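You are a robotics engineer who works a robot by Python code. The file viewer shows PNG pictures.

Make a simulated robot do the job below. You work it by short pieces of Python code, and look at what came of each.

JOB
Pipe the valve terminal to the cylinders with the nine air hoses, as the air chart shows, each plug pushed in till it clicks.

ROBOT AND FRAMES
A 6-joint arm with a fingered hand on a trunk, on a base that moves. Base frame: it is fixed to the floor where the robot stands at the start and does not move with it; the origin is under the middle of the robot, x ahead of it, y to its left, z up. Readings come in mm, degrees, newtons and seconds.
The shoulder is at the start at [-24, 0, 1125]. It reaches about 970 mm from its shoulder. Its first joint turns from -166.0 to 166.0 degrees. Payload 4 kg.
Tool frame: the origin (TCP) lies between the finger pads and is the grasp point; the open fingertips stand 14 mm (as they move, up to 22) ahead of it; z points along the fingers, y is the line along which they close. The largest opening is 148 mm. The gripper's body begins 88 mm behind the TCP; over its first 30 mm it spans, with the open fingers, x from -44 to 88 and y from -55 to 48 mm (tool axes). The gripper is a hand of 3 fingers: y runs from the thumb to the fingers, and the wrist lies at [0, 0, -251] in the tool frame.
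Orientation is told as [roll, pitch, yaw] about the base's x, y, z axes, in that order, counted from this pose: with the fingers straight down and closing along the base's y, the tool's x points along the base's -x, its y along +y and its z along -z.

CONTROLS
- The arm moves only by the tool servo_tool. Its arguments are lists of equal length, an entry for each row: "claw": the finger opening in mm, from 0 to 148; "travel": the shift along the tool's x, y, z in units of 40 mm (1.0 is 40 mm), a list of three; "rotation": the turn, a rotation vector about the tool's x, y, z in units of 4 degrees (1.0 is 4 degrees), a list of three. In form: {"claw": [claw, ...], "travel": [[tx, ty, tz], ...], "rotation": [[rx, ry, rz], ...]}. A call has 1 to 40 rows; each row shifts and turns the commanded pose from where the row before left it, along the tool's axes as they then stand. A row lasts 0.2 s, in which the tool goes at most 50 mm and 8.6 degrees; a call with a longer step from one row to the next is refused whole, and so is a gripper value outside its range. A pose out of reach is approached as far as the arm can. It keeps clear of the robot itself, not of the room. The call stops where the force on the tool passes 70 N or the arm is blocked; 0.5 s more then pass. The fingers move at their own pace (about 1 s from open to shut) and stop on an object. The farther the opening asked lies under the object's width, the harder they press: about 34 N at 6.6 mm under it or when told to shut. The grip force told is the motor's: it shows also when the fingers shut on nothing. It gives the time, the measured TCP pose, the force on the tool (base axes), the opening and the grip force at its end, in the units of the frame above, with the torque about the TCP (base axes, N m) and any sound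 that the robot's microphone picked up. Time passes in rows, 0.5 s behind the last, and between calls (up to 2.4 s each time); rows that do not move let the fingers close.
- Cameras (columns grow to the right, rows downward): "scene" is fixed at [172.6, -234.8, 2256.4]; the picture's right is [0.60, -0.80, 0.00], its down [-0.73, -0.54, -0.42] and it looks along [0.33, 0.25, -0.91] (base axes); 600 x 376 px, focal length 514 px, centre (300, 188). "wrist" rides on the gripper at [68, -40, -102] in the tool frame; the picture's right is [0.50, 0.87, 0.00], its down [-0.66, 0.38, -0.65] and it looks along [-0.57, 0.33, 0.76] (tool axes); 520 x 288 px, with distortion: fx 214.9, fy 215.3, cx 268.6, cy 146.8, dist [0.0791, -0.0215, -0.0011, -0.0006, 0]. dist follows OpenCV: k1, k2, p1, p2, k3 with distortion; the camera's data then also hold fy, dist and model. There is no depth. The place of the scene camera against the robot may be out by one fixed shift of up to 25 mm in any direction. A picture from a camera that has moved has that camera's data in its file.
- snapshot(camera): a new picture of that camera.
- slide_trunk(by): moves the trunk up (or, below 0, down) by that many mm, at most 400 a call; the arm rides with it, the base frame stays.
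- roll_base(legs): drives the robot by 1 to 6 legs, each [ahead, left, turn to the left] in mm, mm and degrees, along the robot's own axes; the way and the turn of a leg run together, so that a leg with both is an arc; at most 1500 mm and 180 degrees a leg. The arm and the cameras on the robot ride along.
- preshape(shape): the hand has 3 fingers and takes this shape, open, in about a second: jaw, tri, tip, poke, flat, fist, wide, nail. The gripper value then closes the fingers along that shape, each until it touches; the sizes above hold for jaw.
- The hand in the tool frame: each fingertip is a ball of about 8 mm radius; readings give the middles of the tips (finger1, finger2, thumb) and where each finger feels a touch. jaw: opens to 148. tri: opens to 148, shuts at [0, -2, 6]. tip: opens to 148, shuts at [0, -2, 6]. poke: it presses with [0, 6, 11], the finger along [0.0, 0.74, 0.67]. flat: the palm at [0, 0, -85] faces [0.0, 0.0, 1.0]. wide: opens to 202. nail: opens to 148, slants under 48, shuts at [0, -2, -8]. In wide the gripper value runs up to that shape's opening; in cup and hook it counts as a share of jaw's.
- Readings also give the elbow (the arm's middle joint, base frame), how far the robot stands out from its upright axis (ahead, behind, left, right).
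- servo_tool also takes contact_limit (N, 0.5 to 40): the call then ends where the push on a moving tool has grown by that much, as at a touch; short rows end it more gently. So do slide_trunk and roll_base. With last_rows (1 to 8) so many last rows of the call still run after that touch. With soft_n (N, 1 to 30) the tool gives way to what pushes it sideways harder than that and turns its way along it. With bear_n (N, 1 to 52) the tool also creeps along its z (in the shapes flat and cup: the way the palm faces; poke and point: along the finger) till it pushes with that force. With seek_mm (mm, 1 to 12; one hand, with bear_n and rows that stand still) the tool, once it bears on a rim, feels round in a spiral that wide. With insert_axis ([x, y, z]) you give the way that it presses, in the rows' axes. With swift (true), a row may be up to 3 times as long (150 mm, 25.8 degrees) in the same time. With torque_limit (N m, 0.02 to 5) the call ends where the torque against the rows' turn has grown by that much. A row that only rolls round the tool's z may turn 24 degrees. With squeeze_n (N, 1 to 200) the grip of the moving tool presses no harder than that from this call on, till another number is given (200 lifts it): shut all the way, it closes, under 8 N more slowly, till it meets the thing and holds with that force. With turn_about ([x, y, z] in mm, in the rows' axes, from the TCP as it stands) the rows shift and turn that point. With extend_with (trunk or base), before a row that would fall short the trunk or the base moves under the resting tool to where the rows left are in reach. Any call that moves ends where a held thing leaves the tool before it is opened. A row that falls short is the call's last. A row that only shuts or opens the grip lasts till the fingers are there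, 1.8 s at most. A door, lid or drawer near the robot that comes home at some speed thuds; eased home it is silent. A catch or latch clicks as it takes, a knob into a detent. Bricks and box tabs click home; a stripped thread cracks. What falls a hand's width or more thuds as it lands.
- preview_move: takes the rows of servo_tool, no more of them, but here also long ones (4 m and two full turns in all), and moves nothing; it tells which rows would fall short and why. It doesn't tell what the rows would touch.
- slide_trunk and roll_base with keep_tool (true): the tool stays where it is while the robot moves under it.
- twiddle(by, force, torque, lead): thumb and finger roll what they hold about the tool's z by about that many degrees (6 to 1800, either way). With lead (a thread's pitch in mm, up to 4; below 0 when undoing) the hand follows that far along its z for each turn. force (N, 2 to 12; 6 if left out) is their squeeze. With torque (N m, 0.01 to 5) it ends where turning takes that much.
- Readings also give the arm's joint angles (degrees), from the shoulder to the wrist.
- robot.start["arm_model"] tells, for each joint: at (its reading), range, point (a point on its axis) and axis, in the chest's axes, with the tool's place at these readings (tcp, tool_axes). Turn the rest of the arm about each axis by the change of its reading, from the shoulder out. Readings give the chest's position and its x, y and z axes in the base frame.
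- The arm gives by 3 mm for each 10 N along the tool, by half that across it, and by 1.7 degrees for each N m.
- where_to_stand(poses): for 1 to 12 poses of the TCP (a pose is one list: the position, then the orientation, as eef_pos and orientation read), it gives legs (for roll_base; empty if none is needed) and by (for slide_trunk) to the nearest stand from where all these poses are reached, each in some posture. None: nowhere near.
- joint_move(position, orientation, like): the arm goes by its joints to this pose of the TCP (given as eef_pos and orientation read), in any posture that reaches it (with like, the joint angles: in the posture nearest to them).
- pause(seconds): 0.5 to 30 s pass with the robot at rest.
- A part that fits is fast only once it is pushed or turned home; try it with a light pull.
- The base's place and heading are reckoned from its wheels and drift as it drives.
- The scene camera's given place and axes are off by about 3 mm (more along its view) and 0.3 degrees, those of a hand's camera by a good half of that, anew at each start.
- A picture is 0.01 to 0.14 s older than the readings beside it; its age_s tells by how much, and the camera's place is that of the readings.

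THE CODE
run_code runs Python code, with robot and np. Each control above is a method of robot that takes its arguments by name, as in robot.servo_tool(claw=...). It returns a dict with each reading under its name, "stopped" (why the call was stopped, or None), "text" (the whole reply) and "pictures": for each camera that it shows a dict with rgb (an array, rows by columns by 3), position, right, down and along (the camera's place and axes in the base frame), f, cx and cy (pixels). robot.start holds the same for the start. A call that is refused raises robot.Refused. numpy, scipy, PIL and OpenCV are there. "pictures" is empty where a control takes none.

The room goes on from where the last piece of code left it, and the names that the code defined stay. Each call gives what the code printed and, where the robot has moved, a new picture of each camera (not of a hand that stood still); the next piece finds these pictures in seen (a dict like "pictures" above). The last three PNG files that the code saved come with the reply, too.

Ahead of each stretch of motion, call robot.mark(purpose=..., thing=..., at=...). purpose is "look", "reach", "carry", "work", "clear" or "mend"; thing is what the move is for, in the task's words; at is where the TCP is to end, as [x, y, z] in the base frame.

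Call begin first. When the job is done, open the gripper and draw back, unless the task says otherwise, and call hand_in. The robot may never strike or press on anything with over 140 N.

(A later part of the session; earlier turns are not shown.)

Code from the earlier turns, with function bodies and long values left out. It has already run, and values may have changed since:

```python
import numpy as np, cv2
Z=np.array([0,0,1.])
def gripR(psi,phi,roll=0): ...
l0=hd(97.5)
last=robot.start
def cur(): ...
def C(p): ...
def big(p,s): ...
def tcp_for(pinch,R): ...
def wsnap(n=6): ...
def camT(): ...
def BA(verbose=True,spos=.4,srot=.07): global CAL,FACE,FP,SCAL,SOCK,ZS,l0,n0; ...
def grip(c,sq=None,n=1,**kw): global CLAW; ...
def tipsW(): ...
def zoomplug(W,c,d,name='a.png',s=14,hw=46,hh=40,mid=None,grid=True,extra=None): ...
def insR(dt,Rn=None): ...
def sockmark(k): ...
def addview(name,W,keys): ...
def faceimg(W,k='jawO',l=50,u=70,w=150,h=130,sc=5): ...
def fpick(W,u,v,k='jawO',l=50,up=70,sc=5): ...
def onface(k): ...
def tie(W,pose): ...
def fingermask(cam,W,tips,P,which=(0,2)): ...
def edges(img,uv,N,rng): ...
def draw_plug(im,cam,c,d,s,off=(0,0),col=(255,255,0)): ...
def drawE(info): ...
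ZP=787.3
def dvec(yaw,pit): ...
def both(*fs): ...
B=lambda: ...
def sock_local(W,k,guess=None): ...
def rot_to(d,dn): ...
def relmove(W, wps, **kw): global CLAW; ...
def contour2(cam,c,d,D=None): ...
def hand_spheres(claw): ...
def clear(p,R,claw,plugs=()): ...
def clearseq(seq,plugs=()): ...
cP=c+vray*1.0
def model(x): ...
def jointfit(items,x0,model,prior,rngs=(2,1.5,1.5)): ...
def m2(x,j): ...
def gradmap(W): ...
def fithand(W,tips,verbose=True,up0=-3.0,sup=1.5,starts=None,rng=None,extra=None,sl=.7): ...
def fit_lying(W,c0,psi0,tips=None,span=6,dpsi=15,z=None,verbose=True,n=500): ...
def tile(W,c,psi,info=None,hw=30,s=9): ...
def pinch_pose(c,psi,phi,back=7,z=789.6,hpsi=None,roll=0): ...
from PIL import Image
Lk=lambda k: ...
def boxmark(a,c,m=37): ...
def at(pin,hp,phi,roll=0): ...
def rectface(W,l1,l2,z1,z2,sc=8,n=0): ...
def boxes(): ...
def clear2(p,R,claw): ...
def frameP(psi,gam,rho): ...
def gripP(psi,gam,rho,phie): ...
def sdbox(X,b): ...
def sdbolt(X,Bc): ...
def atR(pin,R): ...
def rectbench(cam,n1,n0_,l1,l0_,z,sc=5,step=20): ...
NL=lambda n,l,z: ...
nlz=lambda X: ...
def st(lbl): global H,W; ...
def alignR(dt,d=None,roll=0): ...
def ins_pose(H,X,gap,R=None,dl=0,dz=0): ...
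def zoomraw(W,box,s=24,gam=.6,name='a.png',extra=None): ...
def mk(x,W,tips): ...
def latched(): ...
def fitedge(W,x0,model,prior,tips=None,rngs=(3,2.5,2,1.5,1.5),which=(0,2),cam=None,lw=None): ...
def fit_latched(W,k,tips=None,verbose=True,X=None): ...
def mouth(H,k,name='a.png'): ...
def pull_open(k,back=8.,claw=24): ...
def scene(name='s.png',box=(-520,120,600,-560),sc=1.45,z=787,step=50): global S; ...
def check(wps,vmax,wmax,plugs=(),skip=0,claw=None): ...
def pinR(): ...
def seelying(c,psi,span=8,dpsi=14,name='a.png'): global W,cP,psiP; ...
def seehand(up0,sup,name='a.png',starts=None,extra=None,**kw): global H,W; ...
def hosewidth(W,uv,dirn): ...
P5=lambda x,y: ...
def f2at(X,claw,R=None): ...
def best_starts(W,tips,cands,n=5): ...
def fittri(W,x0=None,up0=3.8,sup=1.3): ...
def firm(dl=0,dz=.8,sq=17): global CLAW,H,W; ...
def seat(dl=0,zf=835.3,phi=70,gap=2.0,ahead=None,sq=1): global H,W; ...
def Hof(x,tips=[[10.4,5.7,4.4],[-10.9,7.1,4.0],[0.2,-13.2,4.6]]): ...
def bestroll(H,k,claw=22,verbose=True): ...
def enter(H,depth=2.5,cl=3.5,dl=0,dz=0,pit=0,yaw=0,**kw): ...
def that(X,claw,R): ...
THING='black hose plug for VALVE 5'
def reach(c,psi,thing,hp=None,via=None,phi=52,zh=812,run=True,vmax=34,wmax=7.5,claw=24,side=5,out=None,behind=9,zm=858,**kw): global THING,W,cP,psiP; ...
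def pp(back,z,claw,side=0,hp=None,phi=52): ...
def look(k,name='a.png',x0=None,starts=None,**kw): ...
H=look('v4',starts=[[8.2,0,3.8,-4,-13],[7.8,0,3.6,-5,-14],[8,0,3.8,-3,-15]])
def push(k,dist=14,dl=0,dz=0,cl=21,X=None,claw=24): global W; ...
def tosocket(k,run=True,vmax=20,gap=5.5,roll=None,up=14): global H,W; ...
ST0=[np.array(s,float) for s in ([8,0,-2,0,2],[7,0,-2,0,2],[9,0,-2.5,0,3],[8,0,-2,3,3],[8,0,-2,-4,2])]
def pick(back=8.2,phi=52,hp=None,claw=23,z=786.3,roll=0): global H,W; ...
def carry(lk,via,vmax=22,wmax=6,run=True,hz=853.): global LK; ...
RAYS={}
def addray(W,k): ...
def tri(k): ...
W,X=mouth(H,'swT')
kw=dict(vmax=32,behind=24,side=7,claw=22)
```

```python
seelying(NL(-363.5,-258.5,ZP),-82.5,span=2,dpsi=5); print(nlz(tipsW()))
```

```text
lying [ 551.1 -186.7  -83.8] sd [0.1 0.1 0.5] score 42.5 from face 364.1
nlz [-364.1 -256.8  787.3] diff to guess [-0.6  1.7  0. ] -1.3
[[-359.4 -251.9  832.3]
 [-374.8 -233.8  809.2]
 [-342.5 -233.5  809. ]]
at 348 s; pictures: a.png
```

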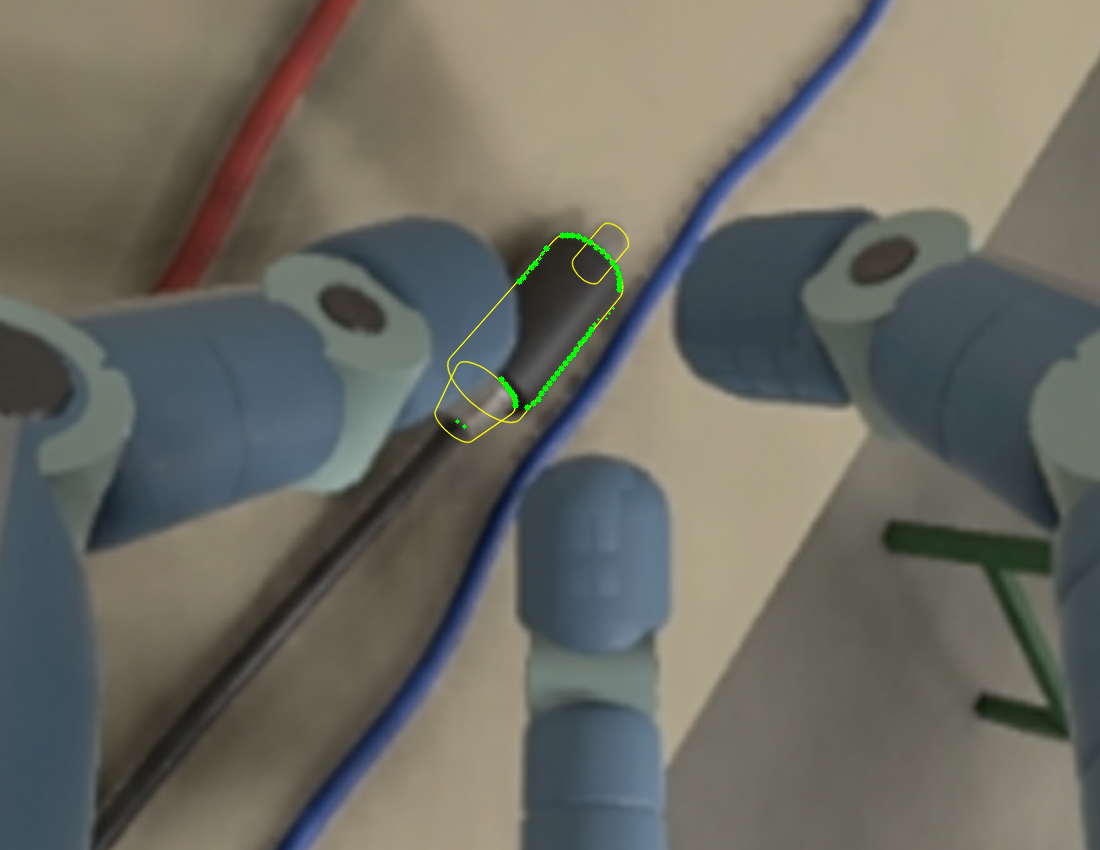

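```python
wps=[pp(32,801,22,4.5),pp(33,789.5,22,4.5),pp(27,788,22,-1.5),pp(17,788,22,-1.2),pp(8.4,786.9,22,0)]
robot.mark(purpose='reach',thing=THING,at=[float(x) for x in wps[-1][0]])
relmove(W,wps,vmax=6.5,wmax=4)
seelying(cP,psiP,span=3,dpsi=8); print(nlz(tipsW()))
```

```text
t 350.5 p [549.3, -178.4, 800.7] o [32.7, 43.1, 139.7] F [0.5, 0.6, 2.7] w 21.8 ff 0.1 tips [[17.1, 10.4, 6.2], [-16.8, 9.6, 5.6], [0.5, -18.0, 6.3]] q [ 10.  49.   0. 133.  66. -54.  72.] stop None ['touch: [-, -, [-4.4, -20.2, 15.6]]', "joints allow a turn about the tool's z of: [100.0, -240.0]"]
lying [ 550.8 -187.8  -83. ] sd [0.1 0.1 0.4] score 49.3 from face 364.5
nlz [-364.5 -257.8  787.3] diff to guess [-0.4 -1.   0. ] 0.9
[[-365.6 -265.5  812.7]
 [-381.5 -246.4  789.6]
 [-349.  -248.3  790.1]]
at 350 s; pictures: scene, wrist, a.png
```

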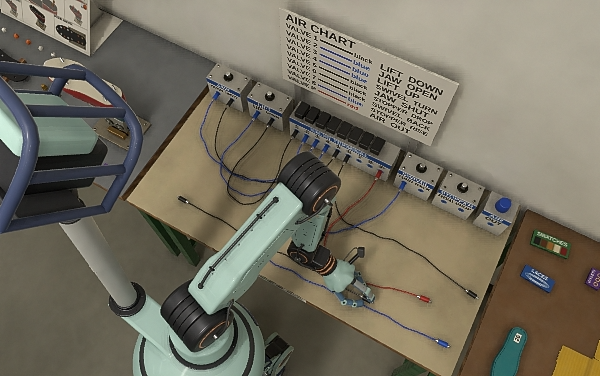

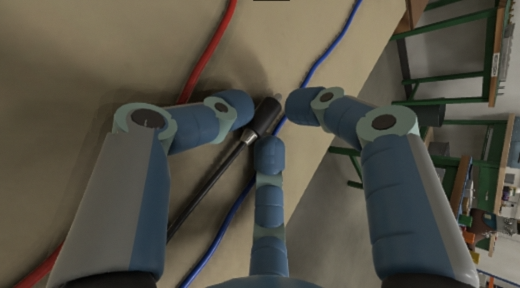

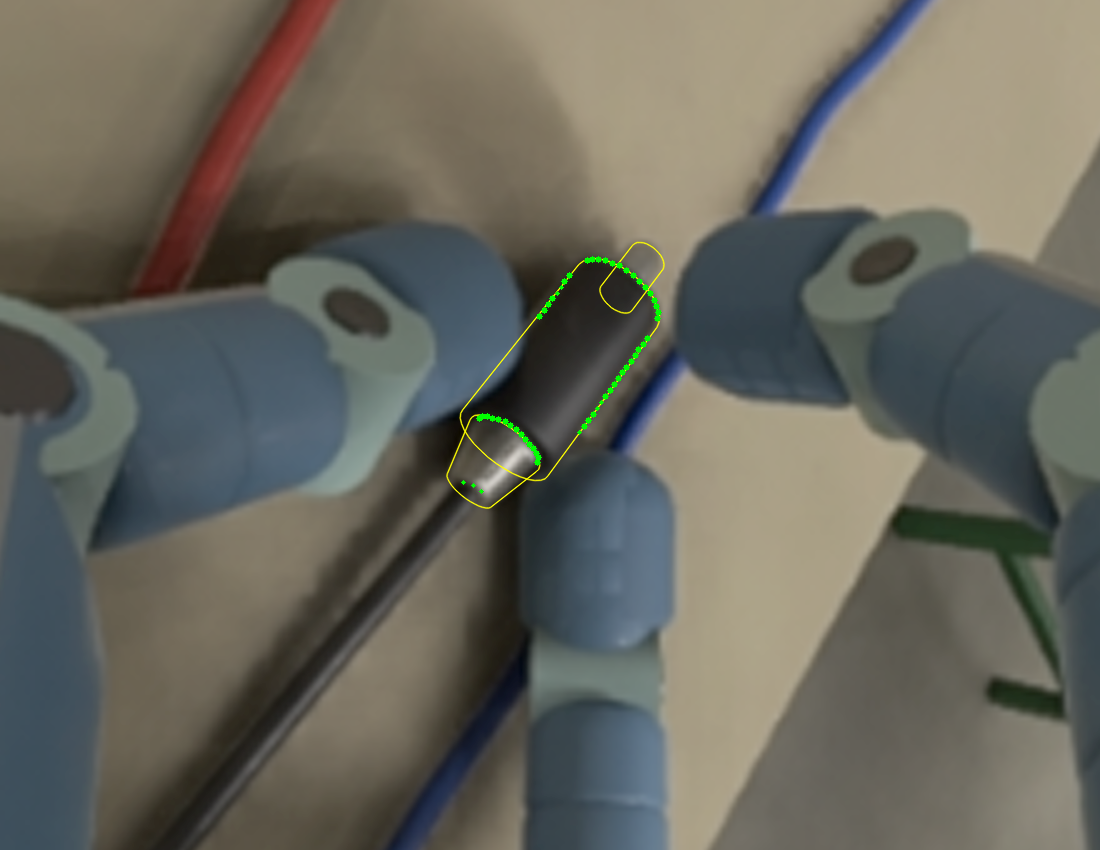

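```python
relmove(W,[pp(7.6,787.2,22,.3)],vmax=4,wmax=4)
grip(14,4); seehand(-2.4,1.2,starts=ST0)
```

```text
t 351.1 p [549.9, -180.8, 800.5] o [32.8, 43.0, 140.0] F [0.0, 2.1, 5.1] w 22.7 ff 0.0 tips [[17.1, 10.4, 6.2], [-16.8, 9.6, 5.6], [0.5, -18.2, 4.9]] q [ 10.  49.   0. 133.  66. -54.  72.] stop None ['touch: [-, -, [-4.8, -18.4, 14.5]]', "joints allow a turn about the tool's z of: [100.0, -240.0]"]
t 351.8 p [550.4, -180.3, 797.5] o [32.7, 43.2, 140.1] F [-0.9, 0.4, 2.9] w 18.2 ff 3.7 tips [[9.8, 6.1, 4.1], [-11.7, 7.3, 5.1], [-0.8, -14.9, 5.9]] q [ 10.  49.   0. 133.  65. -54.  72.] stop None ['mean force: [-0.33, 0.73, 3.13]', 'touch: [-, [-10.2, 2.4, 7.1], [-4.0, -11.6, 9.3]]', "joints allow a turn about the tool's z of: [100.0, -240.0]"]
hand fit [ahead,left,up,yaw,pitch] [ 6.6  0.4 -0.6 -0.2  1.6] sd [0.7 0.7 1.  1.  0.9] score 29.8
  plug [-363.5 -257.3  788.2] yaw,pitch [-90.8  -1.2] nose [-363.8 -278.6  787.7] pair  [-376.1 -250.3  789.2] [-351.4 -250.1  787.5]
crop off (219, 74) scale 7
at 352 s; pictures: scene, wrist, a.png
```

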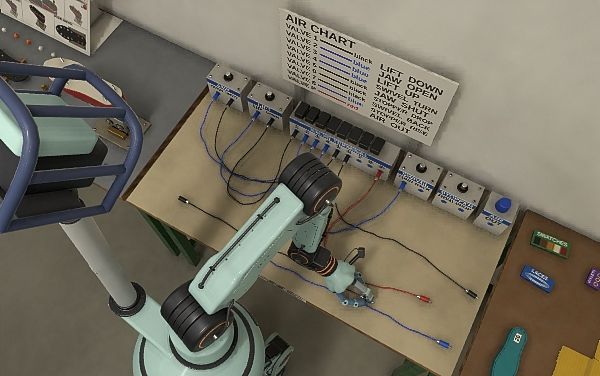

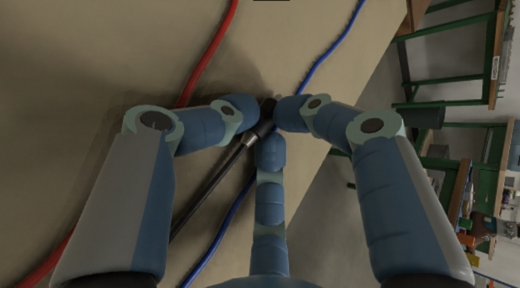

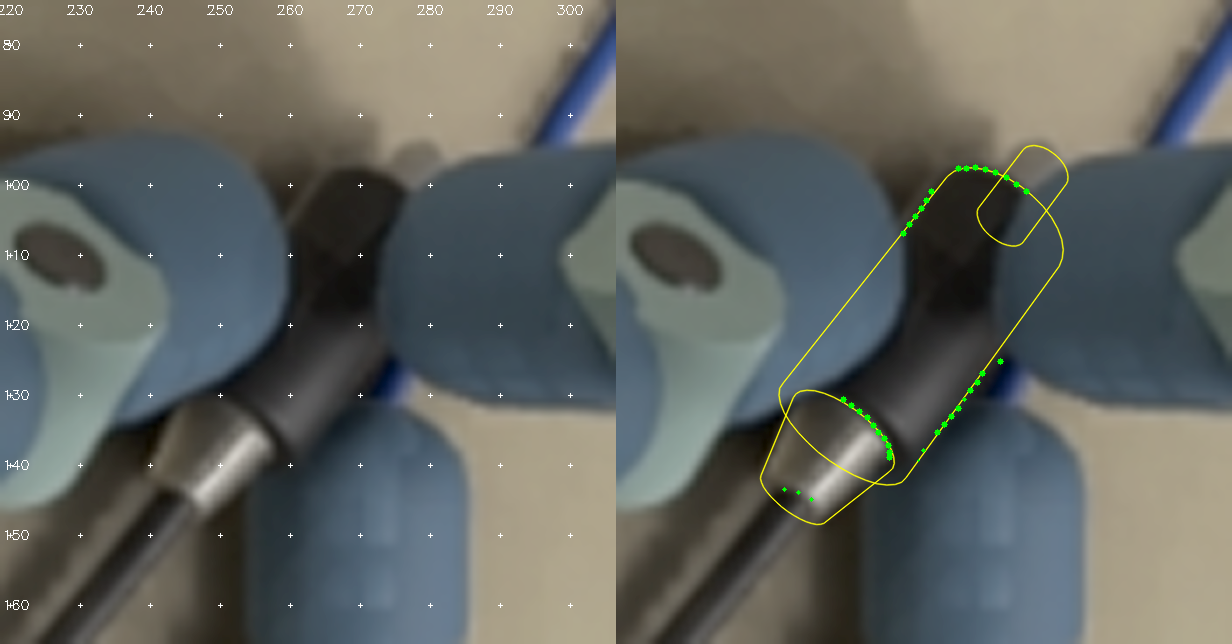

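```python
carry('swT',via=[atR(NL(-338,-244,838),gripR(-73,53)),atR(NL(-220,-226,868),gripR(-44,56)),atR(NL(-80,-207,866),gripR(-8,60))],vmax=21); scene()
```

```text
path rows 20 ikerr 0.0 j5max -50 dq 9 q end [ 24.  50. 106. -40. -50.  75.] box (16.3, 'f10', 19) table (10.3, 'f20', 0) plugs (12.4, 'f20', 19) OK
t 356.2 p [870.2, -89.4, 860.3] o [43.0, 50.0, -121.5] F [0.4, -0.2, 0.3] w 16.2 ff 3.7 tips [[9.9, 4.8, 2.5], [-10.3, 8.4, 5.1], [-0.2, -14.1, 5.2]] q [ 24.  50.   0. 106. -40. -50.  75.] stop None ['touch: [-, [-9.1, 1.9, 6.4], [-3.7, -10.2, 5.3]]', "joints allow a turn about the tool's z of: [90.0, -240.0]"]
  err [ 2.2 -1.6 -1.4] [ 0.2  0.1 -0.2] rows 20
hand fit [ahead,left,up,yaw,pitch] [ 7.2  0.1 -3.3 -0.2  3.9] sd [0.4 0.5 0.7 0.8 0.8] score 26.6
  plug [ -26.5 -202.5  851.2] yaw,pitch [ 0.1 10.8] nose [  -5.6 -202.5  855.2] pair  [ -32.7 -214.2  853.7] [ -33.9 -189.6  851.5]
crop off (219, 73) scale 7
at 356 s; pictures: scene, wrist, a.png, s.png
```

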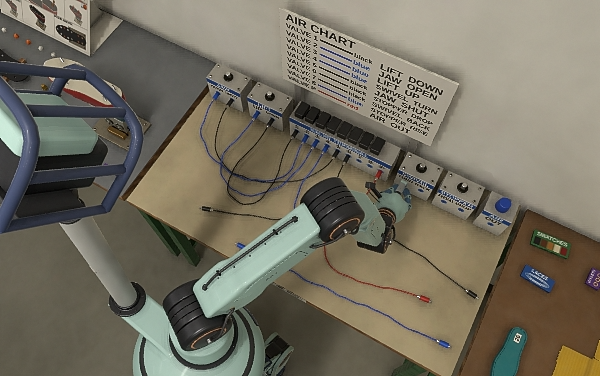

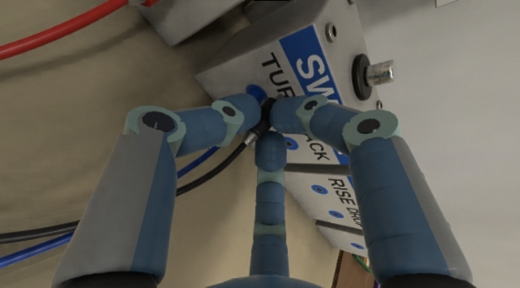

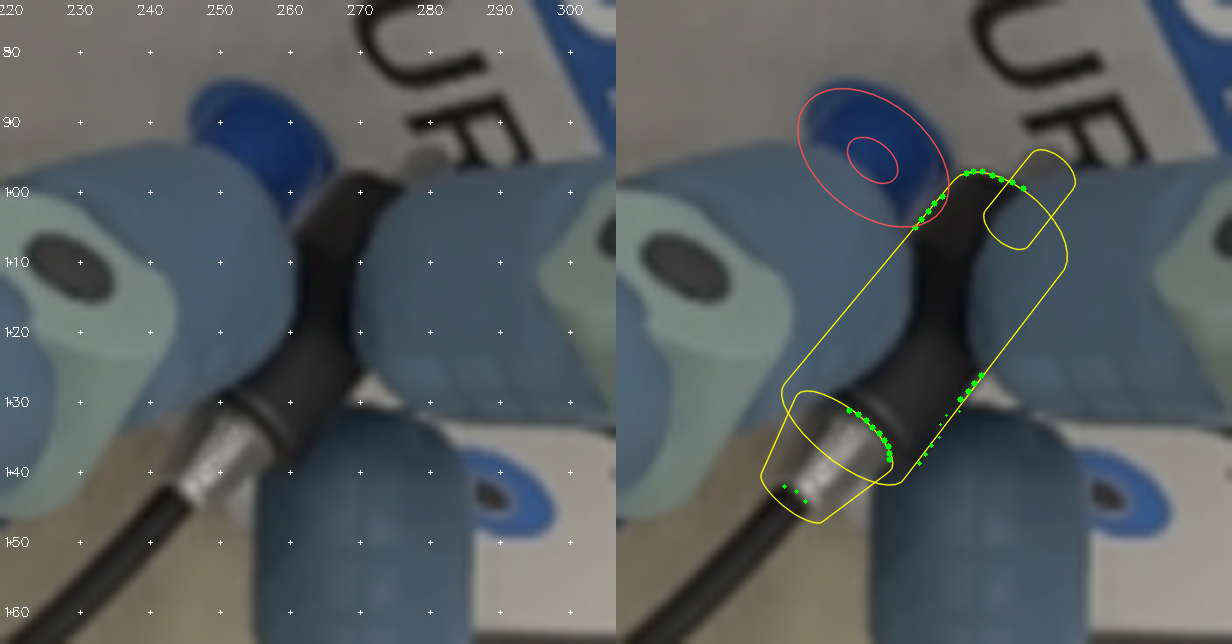

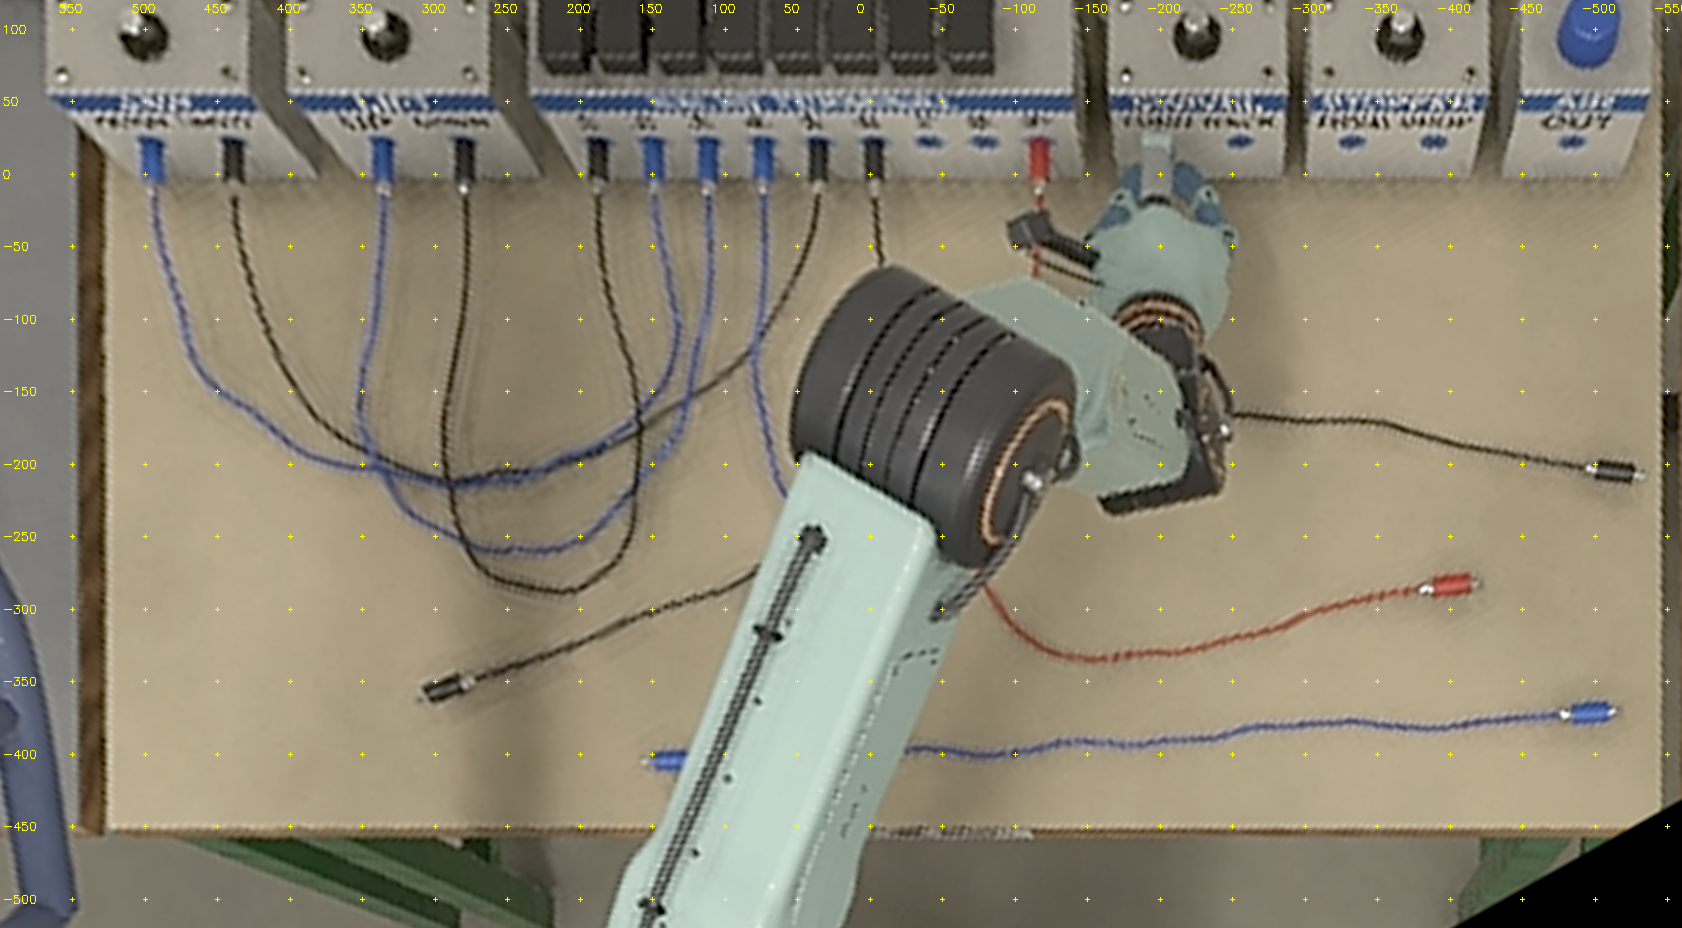

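```python
pz=seat(dl=0.5,ahead=7.8,zf=835.8)
```

```text
t 358.0 p [871.2, -87.7, 846.1] o [53.8, 54.7, -113.5] F [-1.0, 0.7, 1.5] w 14.1 ff 0.9 tips [[12.0, 7.8, 5.1], [-12.7, 9.4, 6.6], [-0.2, -15.2, 5.7]] q [ 24.  56.   0. 105. -35. -62.  70.] stop None ['touch: [[8.0, 4.3, 11.3], [-8.7, 3.5, 5.0], [-3.8, -8.8, 5.6]]', "joints allow a turn about the tool's z of: [100.0, -240.0]"]
hand fit [ahead,left,up,yaw,pitch] [ 5.4  2.1  4.5 -0.5  3.8] sd [0.9 0.9 1.2 1.3 1.1] score 16.8
  plug [ -27.4 -198.6  844.3] yaw,pitch [-0.8 18.8] nose [  -7.3 -198.9  851.1] pair  [ -29.8 -214.7  837.9] [ -31.1 -187.1  836.9]
crop off (223, 74) scale 7
pair height 837.4
at 358 s; pictures: scene, wrist, a.png
```

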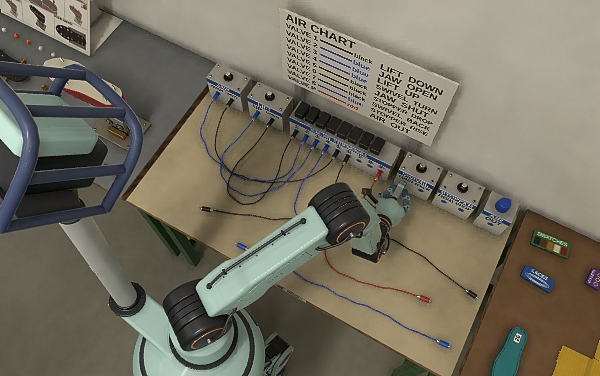

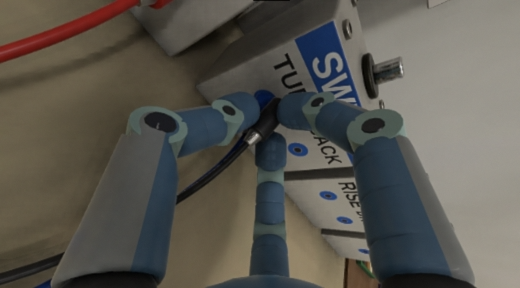

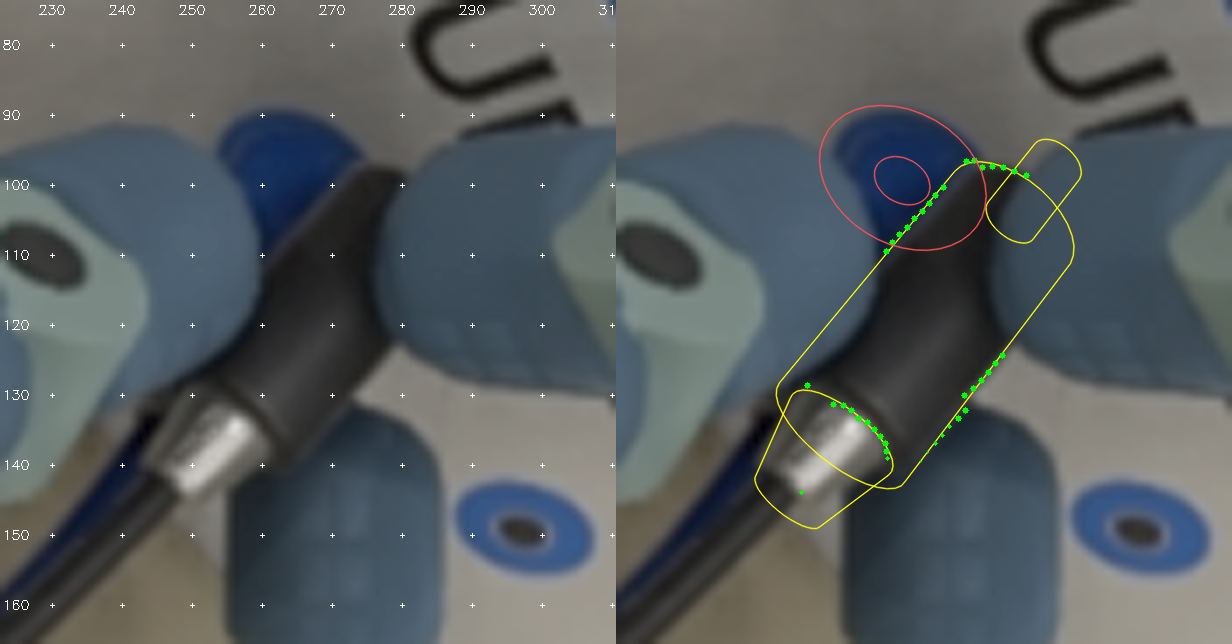

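```python
p,R=cur(); relmove(dict(pose=(p,R)),[(p-Z*2.6+l0*.5,R)],vmax=3,wmax=4,squeeze_n=1)
x=H['x']; seehand(4,2.5,starts=[np.array([7.3,0,a,0,b]) for a,b in [(3,0),(3,-8),(5.5,-4),(5.5,-12),(3,5),(5.5,2)]],extra=sockmark(LK),sl=.4); print(nlz(tipsW())[1:,2].mean())
```

```text
t 358.7 p [869.1, -86.0, 844.9] o [53.8, 54.7, -113.4] F [-0.1, 0.3, 1.3] w 14.3 ff 1.1 tips [[13.7, 7.6, 5.6], [-13.3, 7.8, 5.9], [-0.2, -15.2, 5.7]] q [ 24.  56.   0. 105. -35. -62.  70.] stop None ['touch: [[7.8, 4.3, 9.9], [-7.3, 3.9, 4.4], [-1.8, -9.5, 4.0]]', "joints allow a turn about the tool's z of: [100.0, -240.0]"]
hand fit [ahead,left,up,yaw,pitch] [ 5.1  2.7  8.4 -4.6 -3.6] sd [0.8 0.6 0.8 0.7 0.7] score 13.7
  plug [ -29.4 -196.8  844.4] yaw,pitch [-4.8 11.4] nose [  -8.6 -198.5  848.6] pair  [ -32.8 -211.6  835.7] [ -33.  -185.2  835.7]
crop off (226, 73) scale 7
835.6862723112322
at 359 s; pictures: scene, wrist, a.png
```

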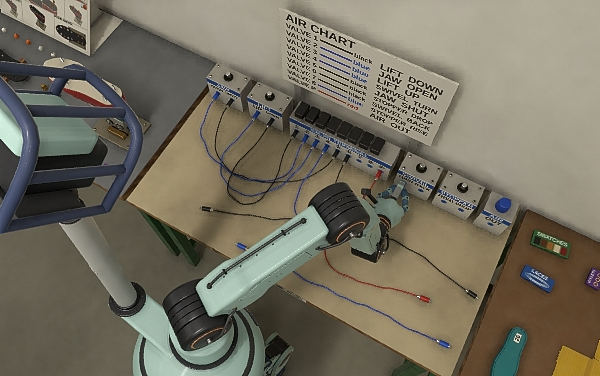

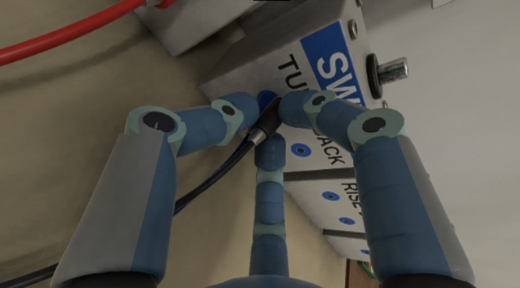

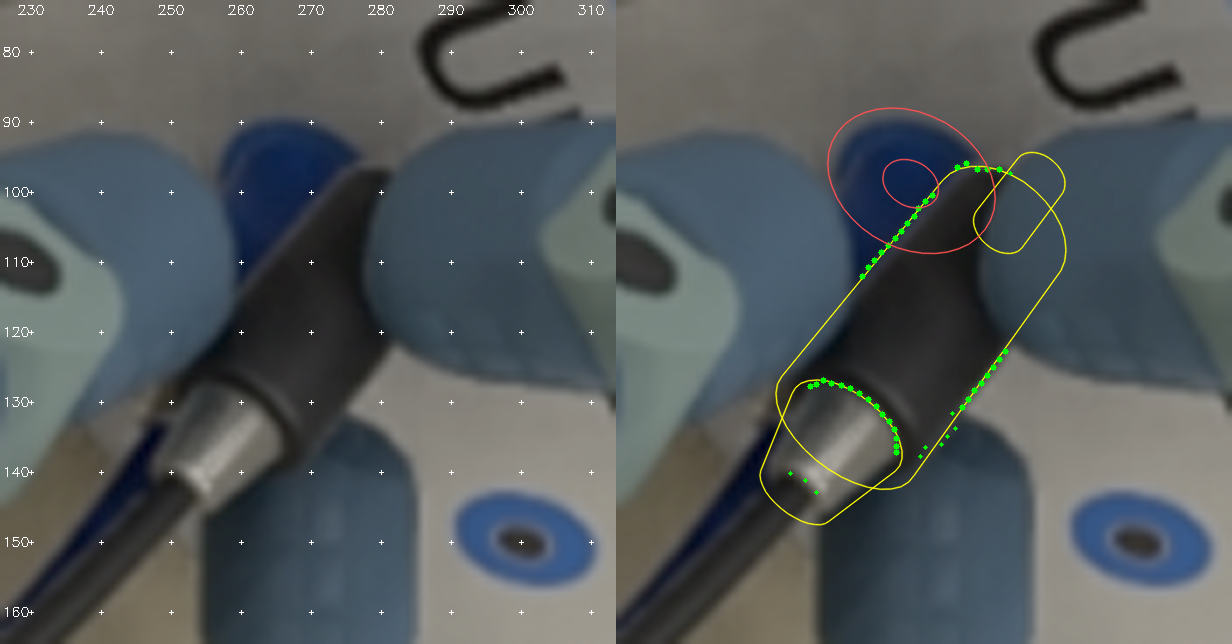

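```python
firm(dz=.6)
for k in ('swB','stR','stD','out'): X,n=addray(W,k); print(k,(X-SOCK[k])@B(),n)
tosocket('swB',run=False,vmax=13)
```

```text
t 359.5 p [869.1, -85.9, 844.7] o [53.5, 54.7, -113.5] F [0.3, -0.3, 0.8] w 14.1 ff 11.9 tips [[11.4, 6.0, 5.1], [-9.0, 8.0, 5.1], [-0.2, -12.9, 4.3]] q [ 24.  56.   0. 105. -35. -62.  70.] stop None ['touch: [[7.2, 4.0, 8.0], [-6.0, 4.9, 3.1], [-1.1, -7.8, 3.5]]', "joints allow a turn about the tool's z of: [100.0, -240.0]"]
hand fit [ahead,left,up,yaw,pitch] [ 8.5  0.2  3.4  3.3 -6.9] sd [0.6 0.5 0.6 0.8 0.9] score 25.4
crop off (227, 71) scale 7
swB [ 1.7 -3.3 -1.4] 48
stR [ 2.8 -6.1 -2.1] 42
stD [ 3.8 -9.7 -2.8] 41
out [-0.5 -0.4  0.8] 6
roll 0 plug room 14.5 table 33.1 box 0.3
path rows 8 ikerr 0.0 j5max -50 dq 2 q end [ 28.  56.  99. -44. -50.  78.] box (16.6, 'f10', 6) table (35.3, 'th1', 6) plugs (5.5, 'th0', 0) OK
at 360 s; pictures: scene, wrist, b.png
```

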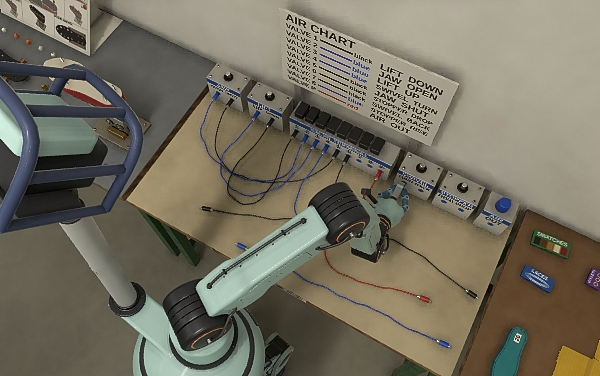

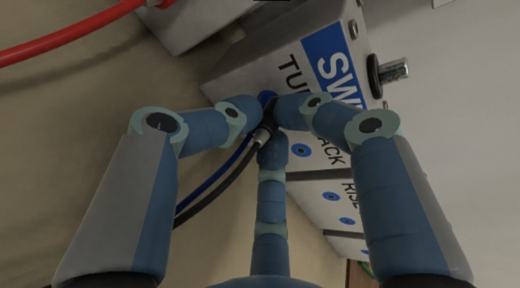

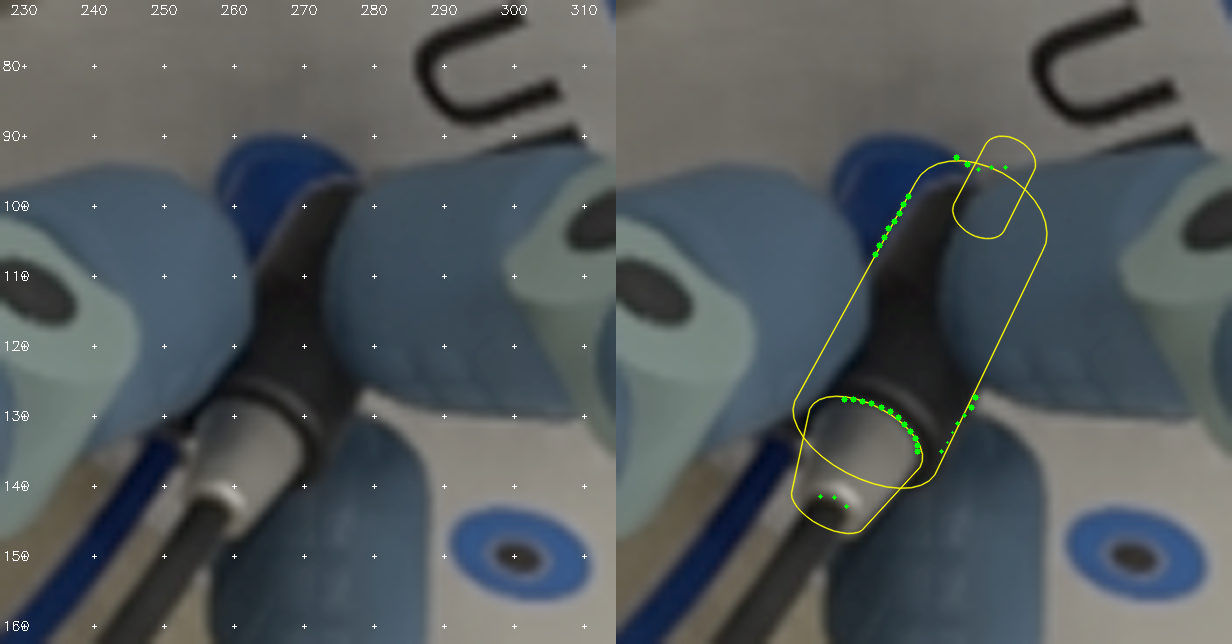

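```python
H=fithand(W,last['fingertips'],up0=3.8,sup=1.3,starts=[np.array(s,float) for s in ([7.8,0,3.5,-1,-11],[7.5,0,3.6,-2,-12])],sl=.5)
if H['x'][3]>1.5: H['x']=np.array([8,0,3.5,0,-10.5])
tosocket('swB',vmax=13)
for k in ('swB','stR','stD','out'):
    X,n=addray(W,k); print(k,(X-SOCK[k])@B(),n,'tri',(tri(k)-SOCK[k])@B() if k in RAYS else None)
```

```text
hand fit [ahead,left,up,yaw,pitch] [  6.8   0.3   3.5  -1.  -13. ] sd [0.8 0.5 0.6 0.6 0.6] score 26.5
roll 0 plug room 16.9 table 32.3 box 0.9
path rows 8 ikerr 0.0 j5max -58 dq 3 q end [ 30.  60.  96. -48. -58.  77.] box (16.8, 'f10', 6) table (34.0, 'th3', 6) plugs (5.5, 'th0', 0) OK
t 361.5 p [879.1, -142.8, 832.2] o [52.2, 53.4, -111.5] F [-0.6, 1.2, -0.3] w 14.4 ff 12.2 tips [[9.8, 6.1, 4.0], [-10.5, 7.8, 5.2], [-0.2, -12.9, 4.3]] q [ 30.  60.   0.  96. -47. -58.  77.] stop None ['touch: [[6.3, 3.5, 6.8], [-6.3, 4.5, 4.5], [-0.8, -7.8, 4.2]]', "joints allow a turn about the tool's z of: [90.0, -250.0]"]
  err [ 3.  -0.5 -0.8] [-0.4 -0.1 -0.2] rows 8
hand fit [ahead,left,up,yaw,pitch] [  7.8   0.    3.6  -2.4 -11.2] sd [0.6 0.4 0.6 0.5 0.6] score 28.2
crop off (235, 69) scale 9
socket local off [ 0.3 -1.   0.3] 25 | nose - socket [-3.  -0.4 -0.9] yaw,pitch [0.7 2.4]
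swB [ 0.3 -1.   0.3] 25 tri [-0.5 -0.6  0.2]
stR [ 2.2 -2.9 -0.9] 48 tri [-0.9  0.5  0.4]
stD [ 3.7 -6.1 -1.9] 47 tri [-1.8  2.6  0.9]
out [ 0.2 -0.2  0.8] 24 tri [ 0.2 -0.1  0.8]
at 362 s; pictures: scene, wrist, a.png
```

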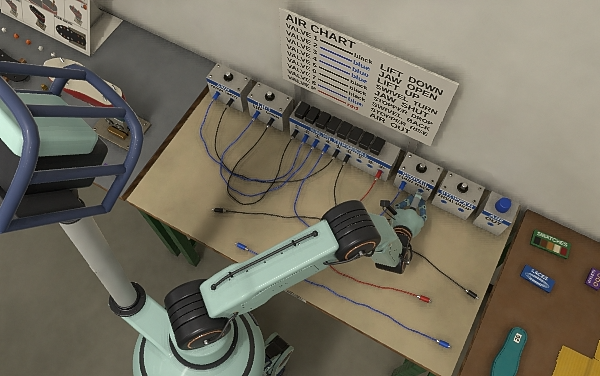

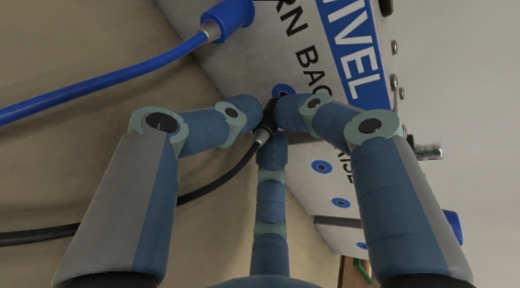

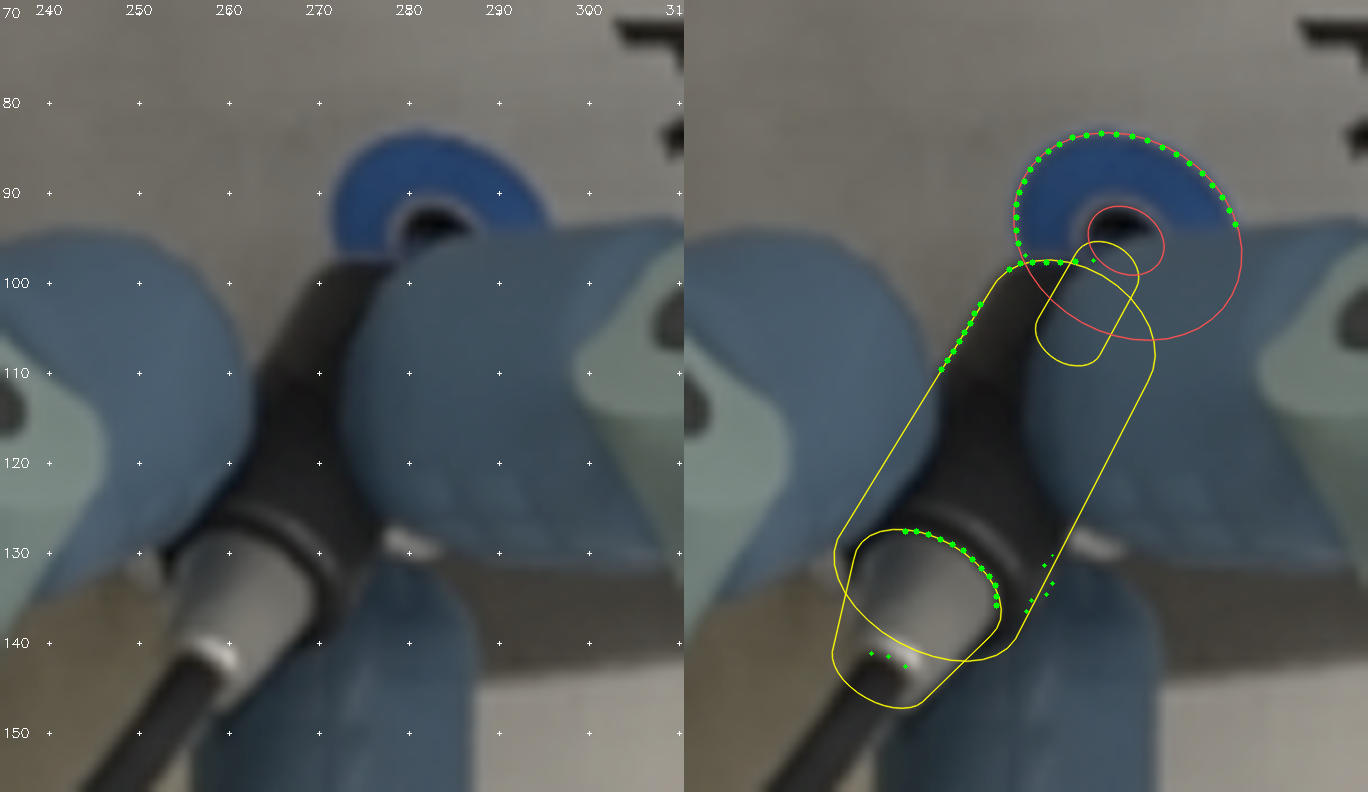

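```python
enter(H,pit=1,dl=.2); W,X=mouth(H,'swB')
```

```text
t 363.0 p [881.9, -140.7, 832.5] o [50.1, 52.9, -113.6] F [-1.7, -0.6, 0.0] w 14.5 ff 11.9 tips [[9.8, 6.1, 4.0], [-10.5, 7.8, 5.2], [-0.2, -12.9, 4.3]] q [ 29.  59.   0.  95. -47. -56.  78.] stop None ['touch: [[5.1, 4.4, 5.6], [-5.7, 5.2, 3.5], [-1.0, -8.2, 4.1]]', "joints allow a turn about the tool's z of: [90.0, -250.0]"]
nose-socket (grip assumed unchanged) [0.7 0.4 0.1] 21
at 363 s; pictures: scene, wrist, a.png
```

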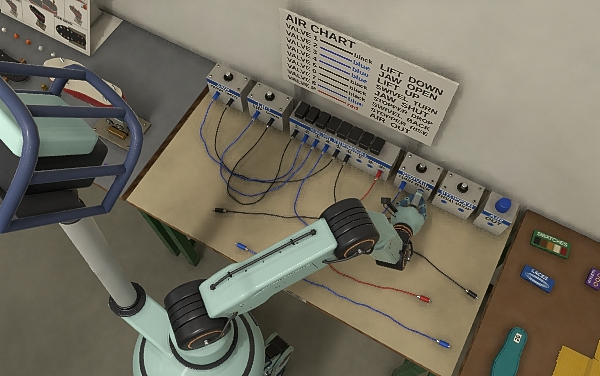

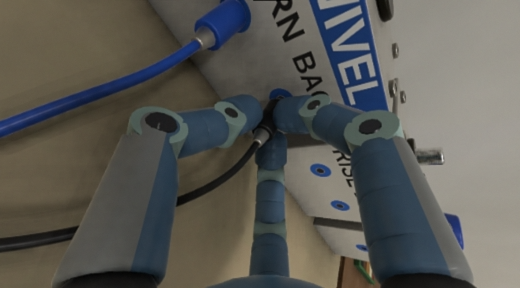

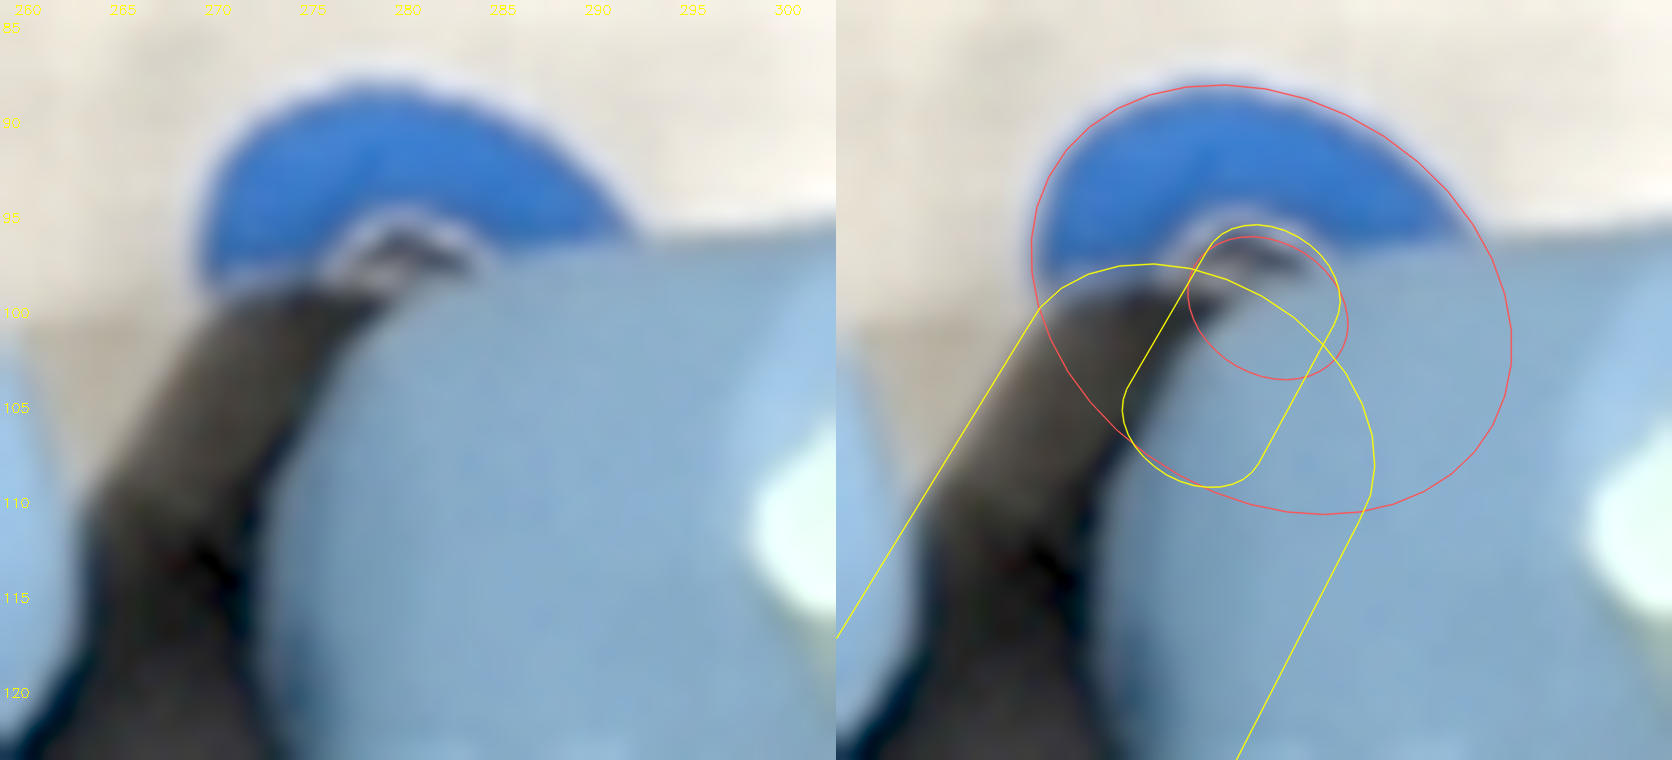

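```python
if push('swB',X=X,dist=13.3,cl=19): scene()
```

```text
t 364.6 p [890.6, -141.1, 833.0] o [50.1, 52.9, -113.6] F [-12.3, -2.9, 2.9] w 15.2 ff 17.7 tips [[8.9, 5.4, 3.4], [-10.1, 7.0, 3.4], [-0.2, -12.9, 4.3]] q [ 29.  60.   0.  94. -47. -55.  79.] stop None ['touch: [[6.1, 2.9, 8.3], [-6.7, 3.7, 4.0], [-1.4, -8.5, 3.6]]', "joints allow a turn about the tool's z of: [90.0, -250.0]", 'heard: snap']
advanced [ 8.6 -1.5  0.5] snap True
t 365.8 p [890.0, -140.2, 834.2] o [50.4, 52.8, -113.3] F [5.7, 0.7, 1.2] w 15.2 ff 17.6 tips [[9.9, 6.3, 4.3], [-9.5, 7.7, 4.2], [-0.2, -12.9, 4.3]] q [ 29.  60.   0.  94. -47. -55.  78.] stop None ['touch: [[5.7, 3.4, 7.2], [-6.3, 4.9, 4.4], [-1.0, -8.4, 3.7]]', "joints allow a turn about the tool's z of: [90.0, -250.0]"]
pull 5.7 N, moved -0.5
t 367.9 p [890.5, -140.1, 834.2] o [50.4, 52.8, -113.3] F [-0.2, -0.6, -0.7] w 23.0 ff 0.0 tips [[15.8, 9.7, 5.8], [-15.4, 9.3, 5.4], [0.8, -18.8, 6.4]] q [ 29.  60.   0.  94. -47. -55.  78.] stop None ['mean force: [-0.02, -0.25, 0.18]', "joints allow a turn about the tool's z of: [90.0, -250.0]"]
at 368 s; pictures: scene, wrist, s.png
```

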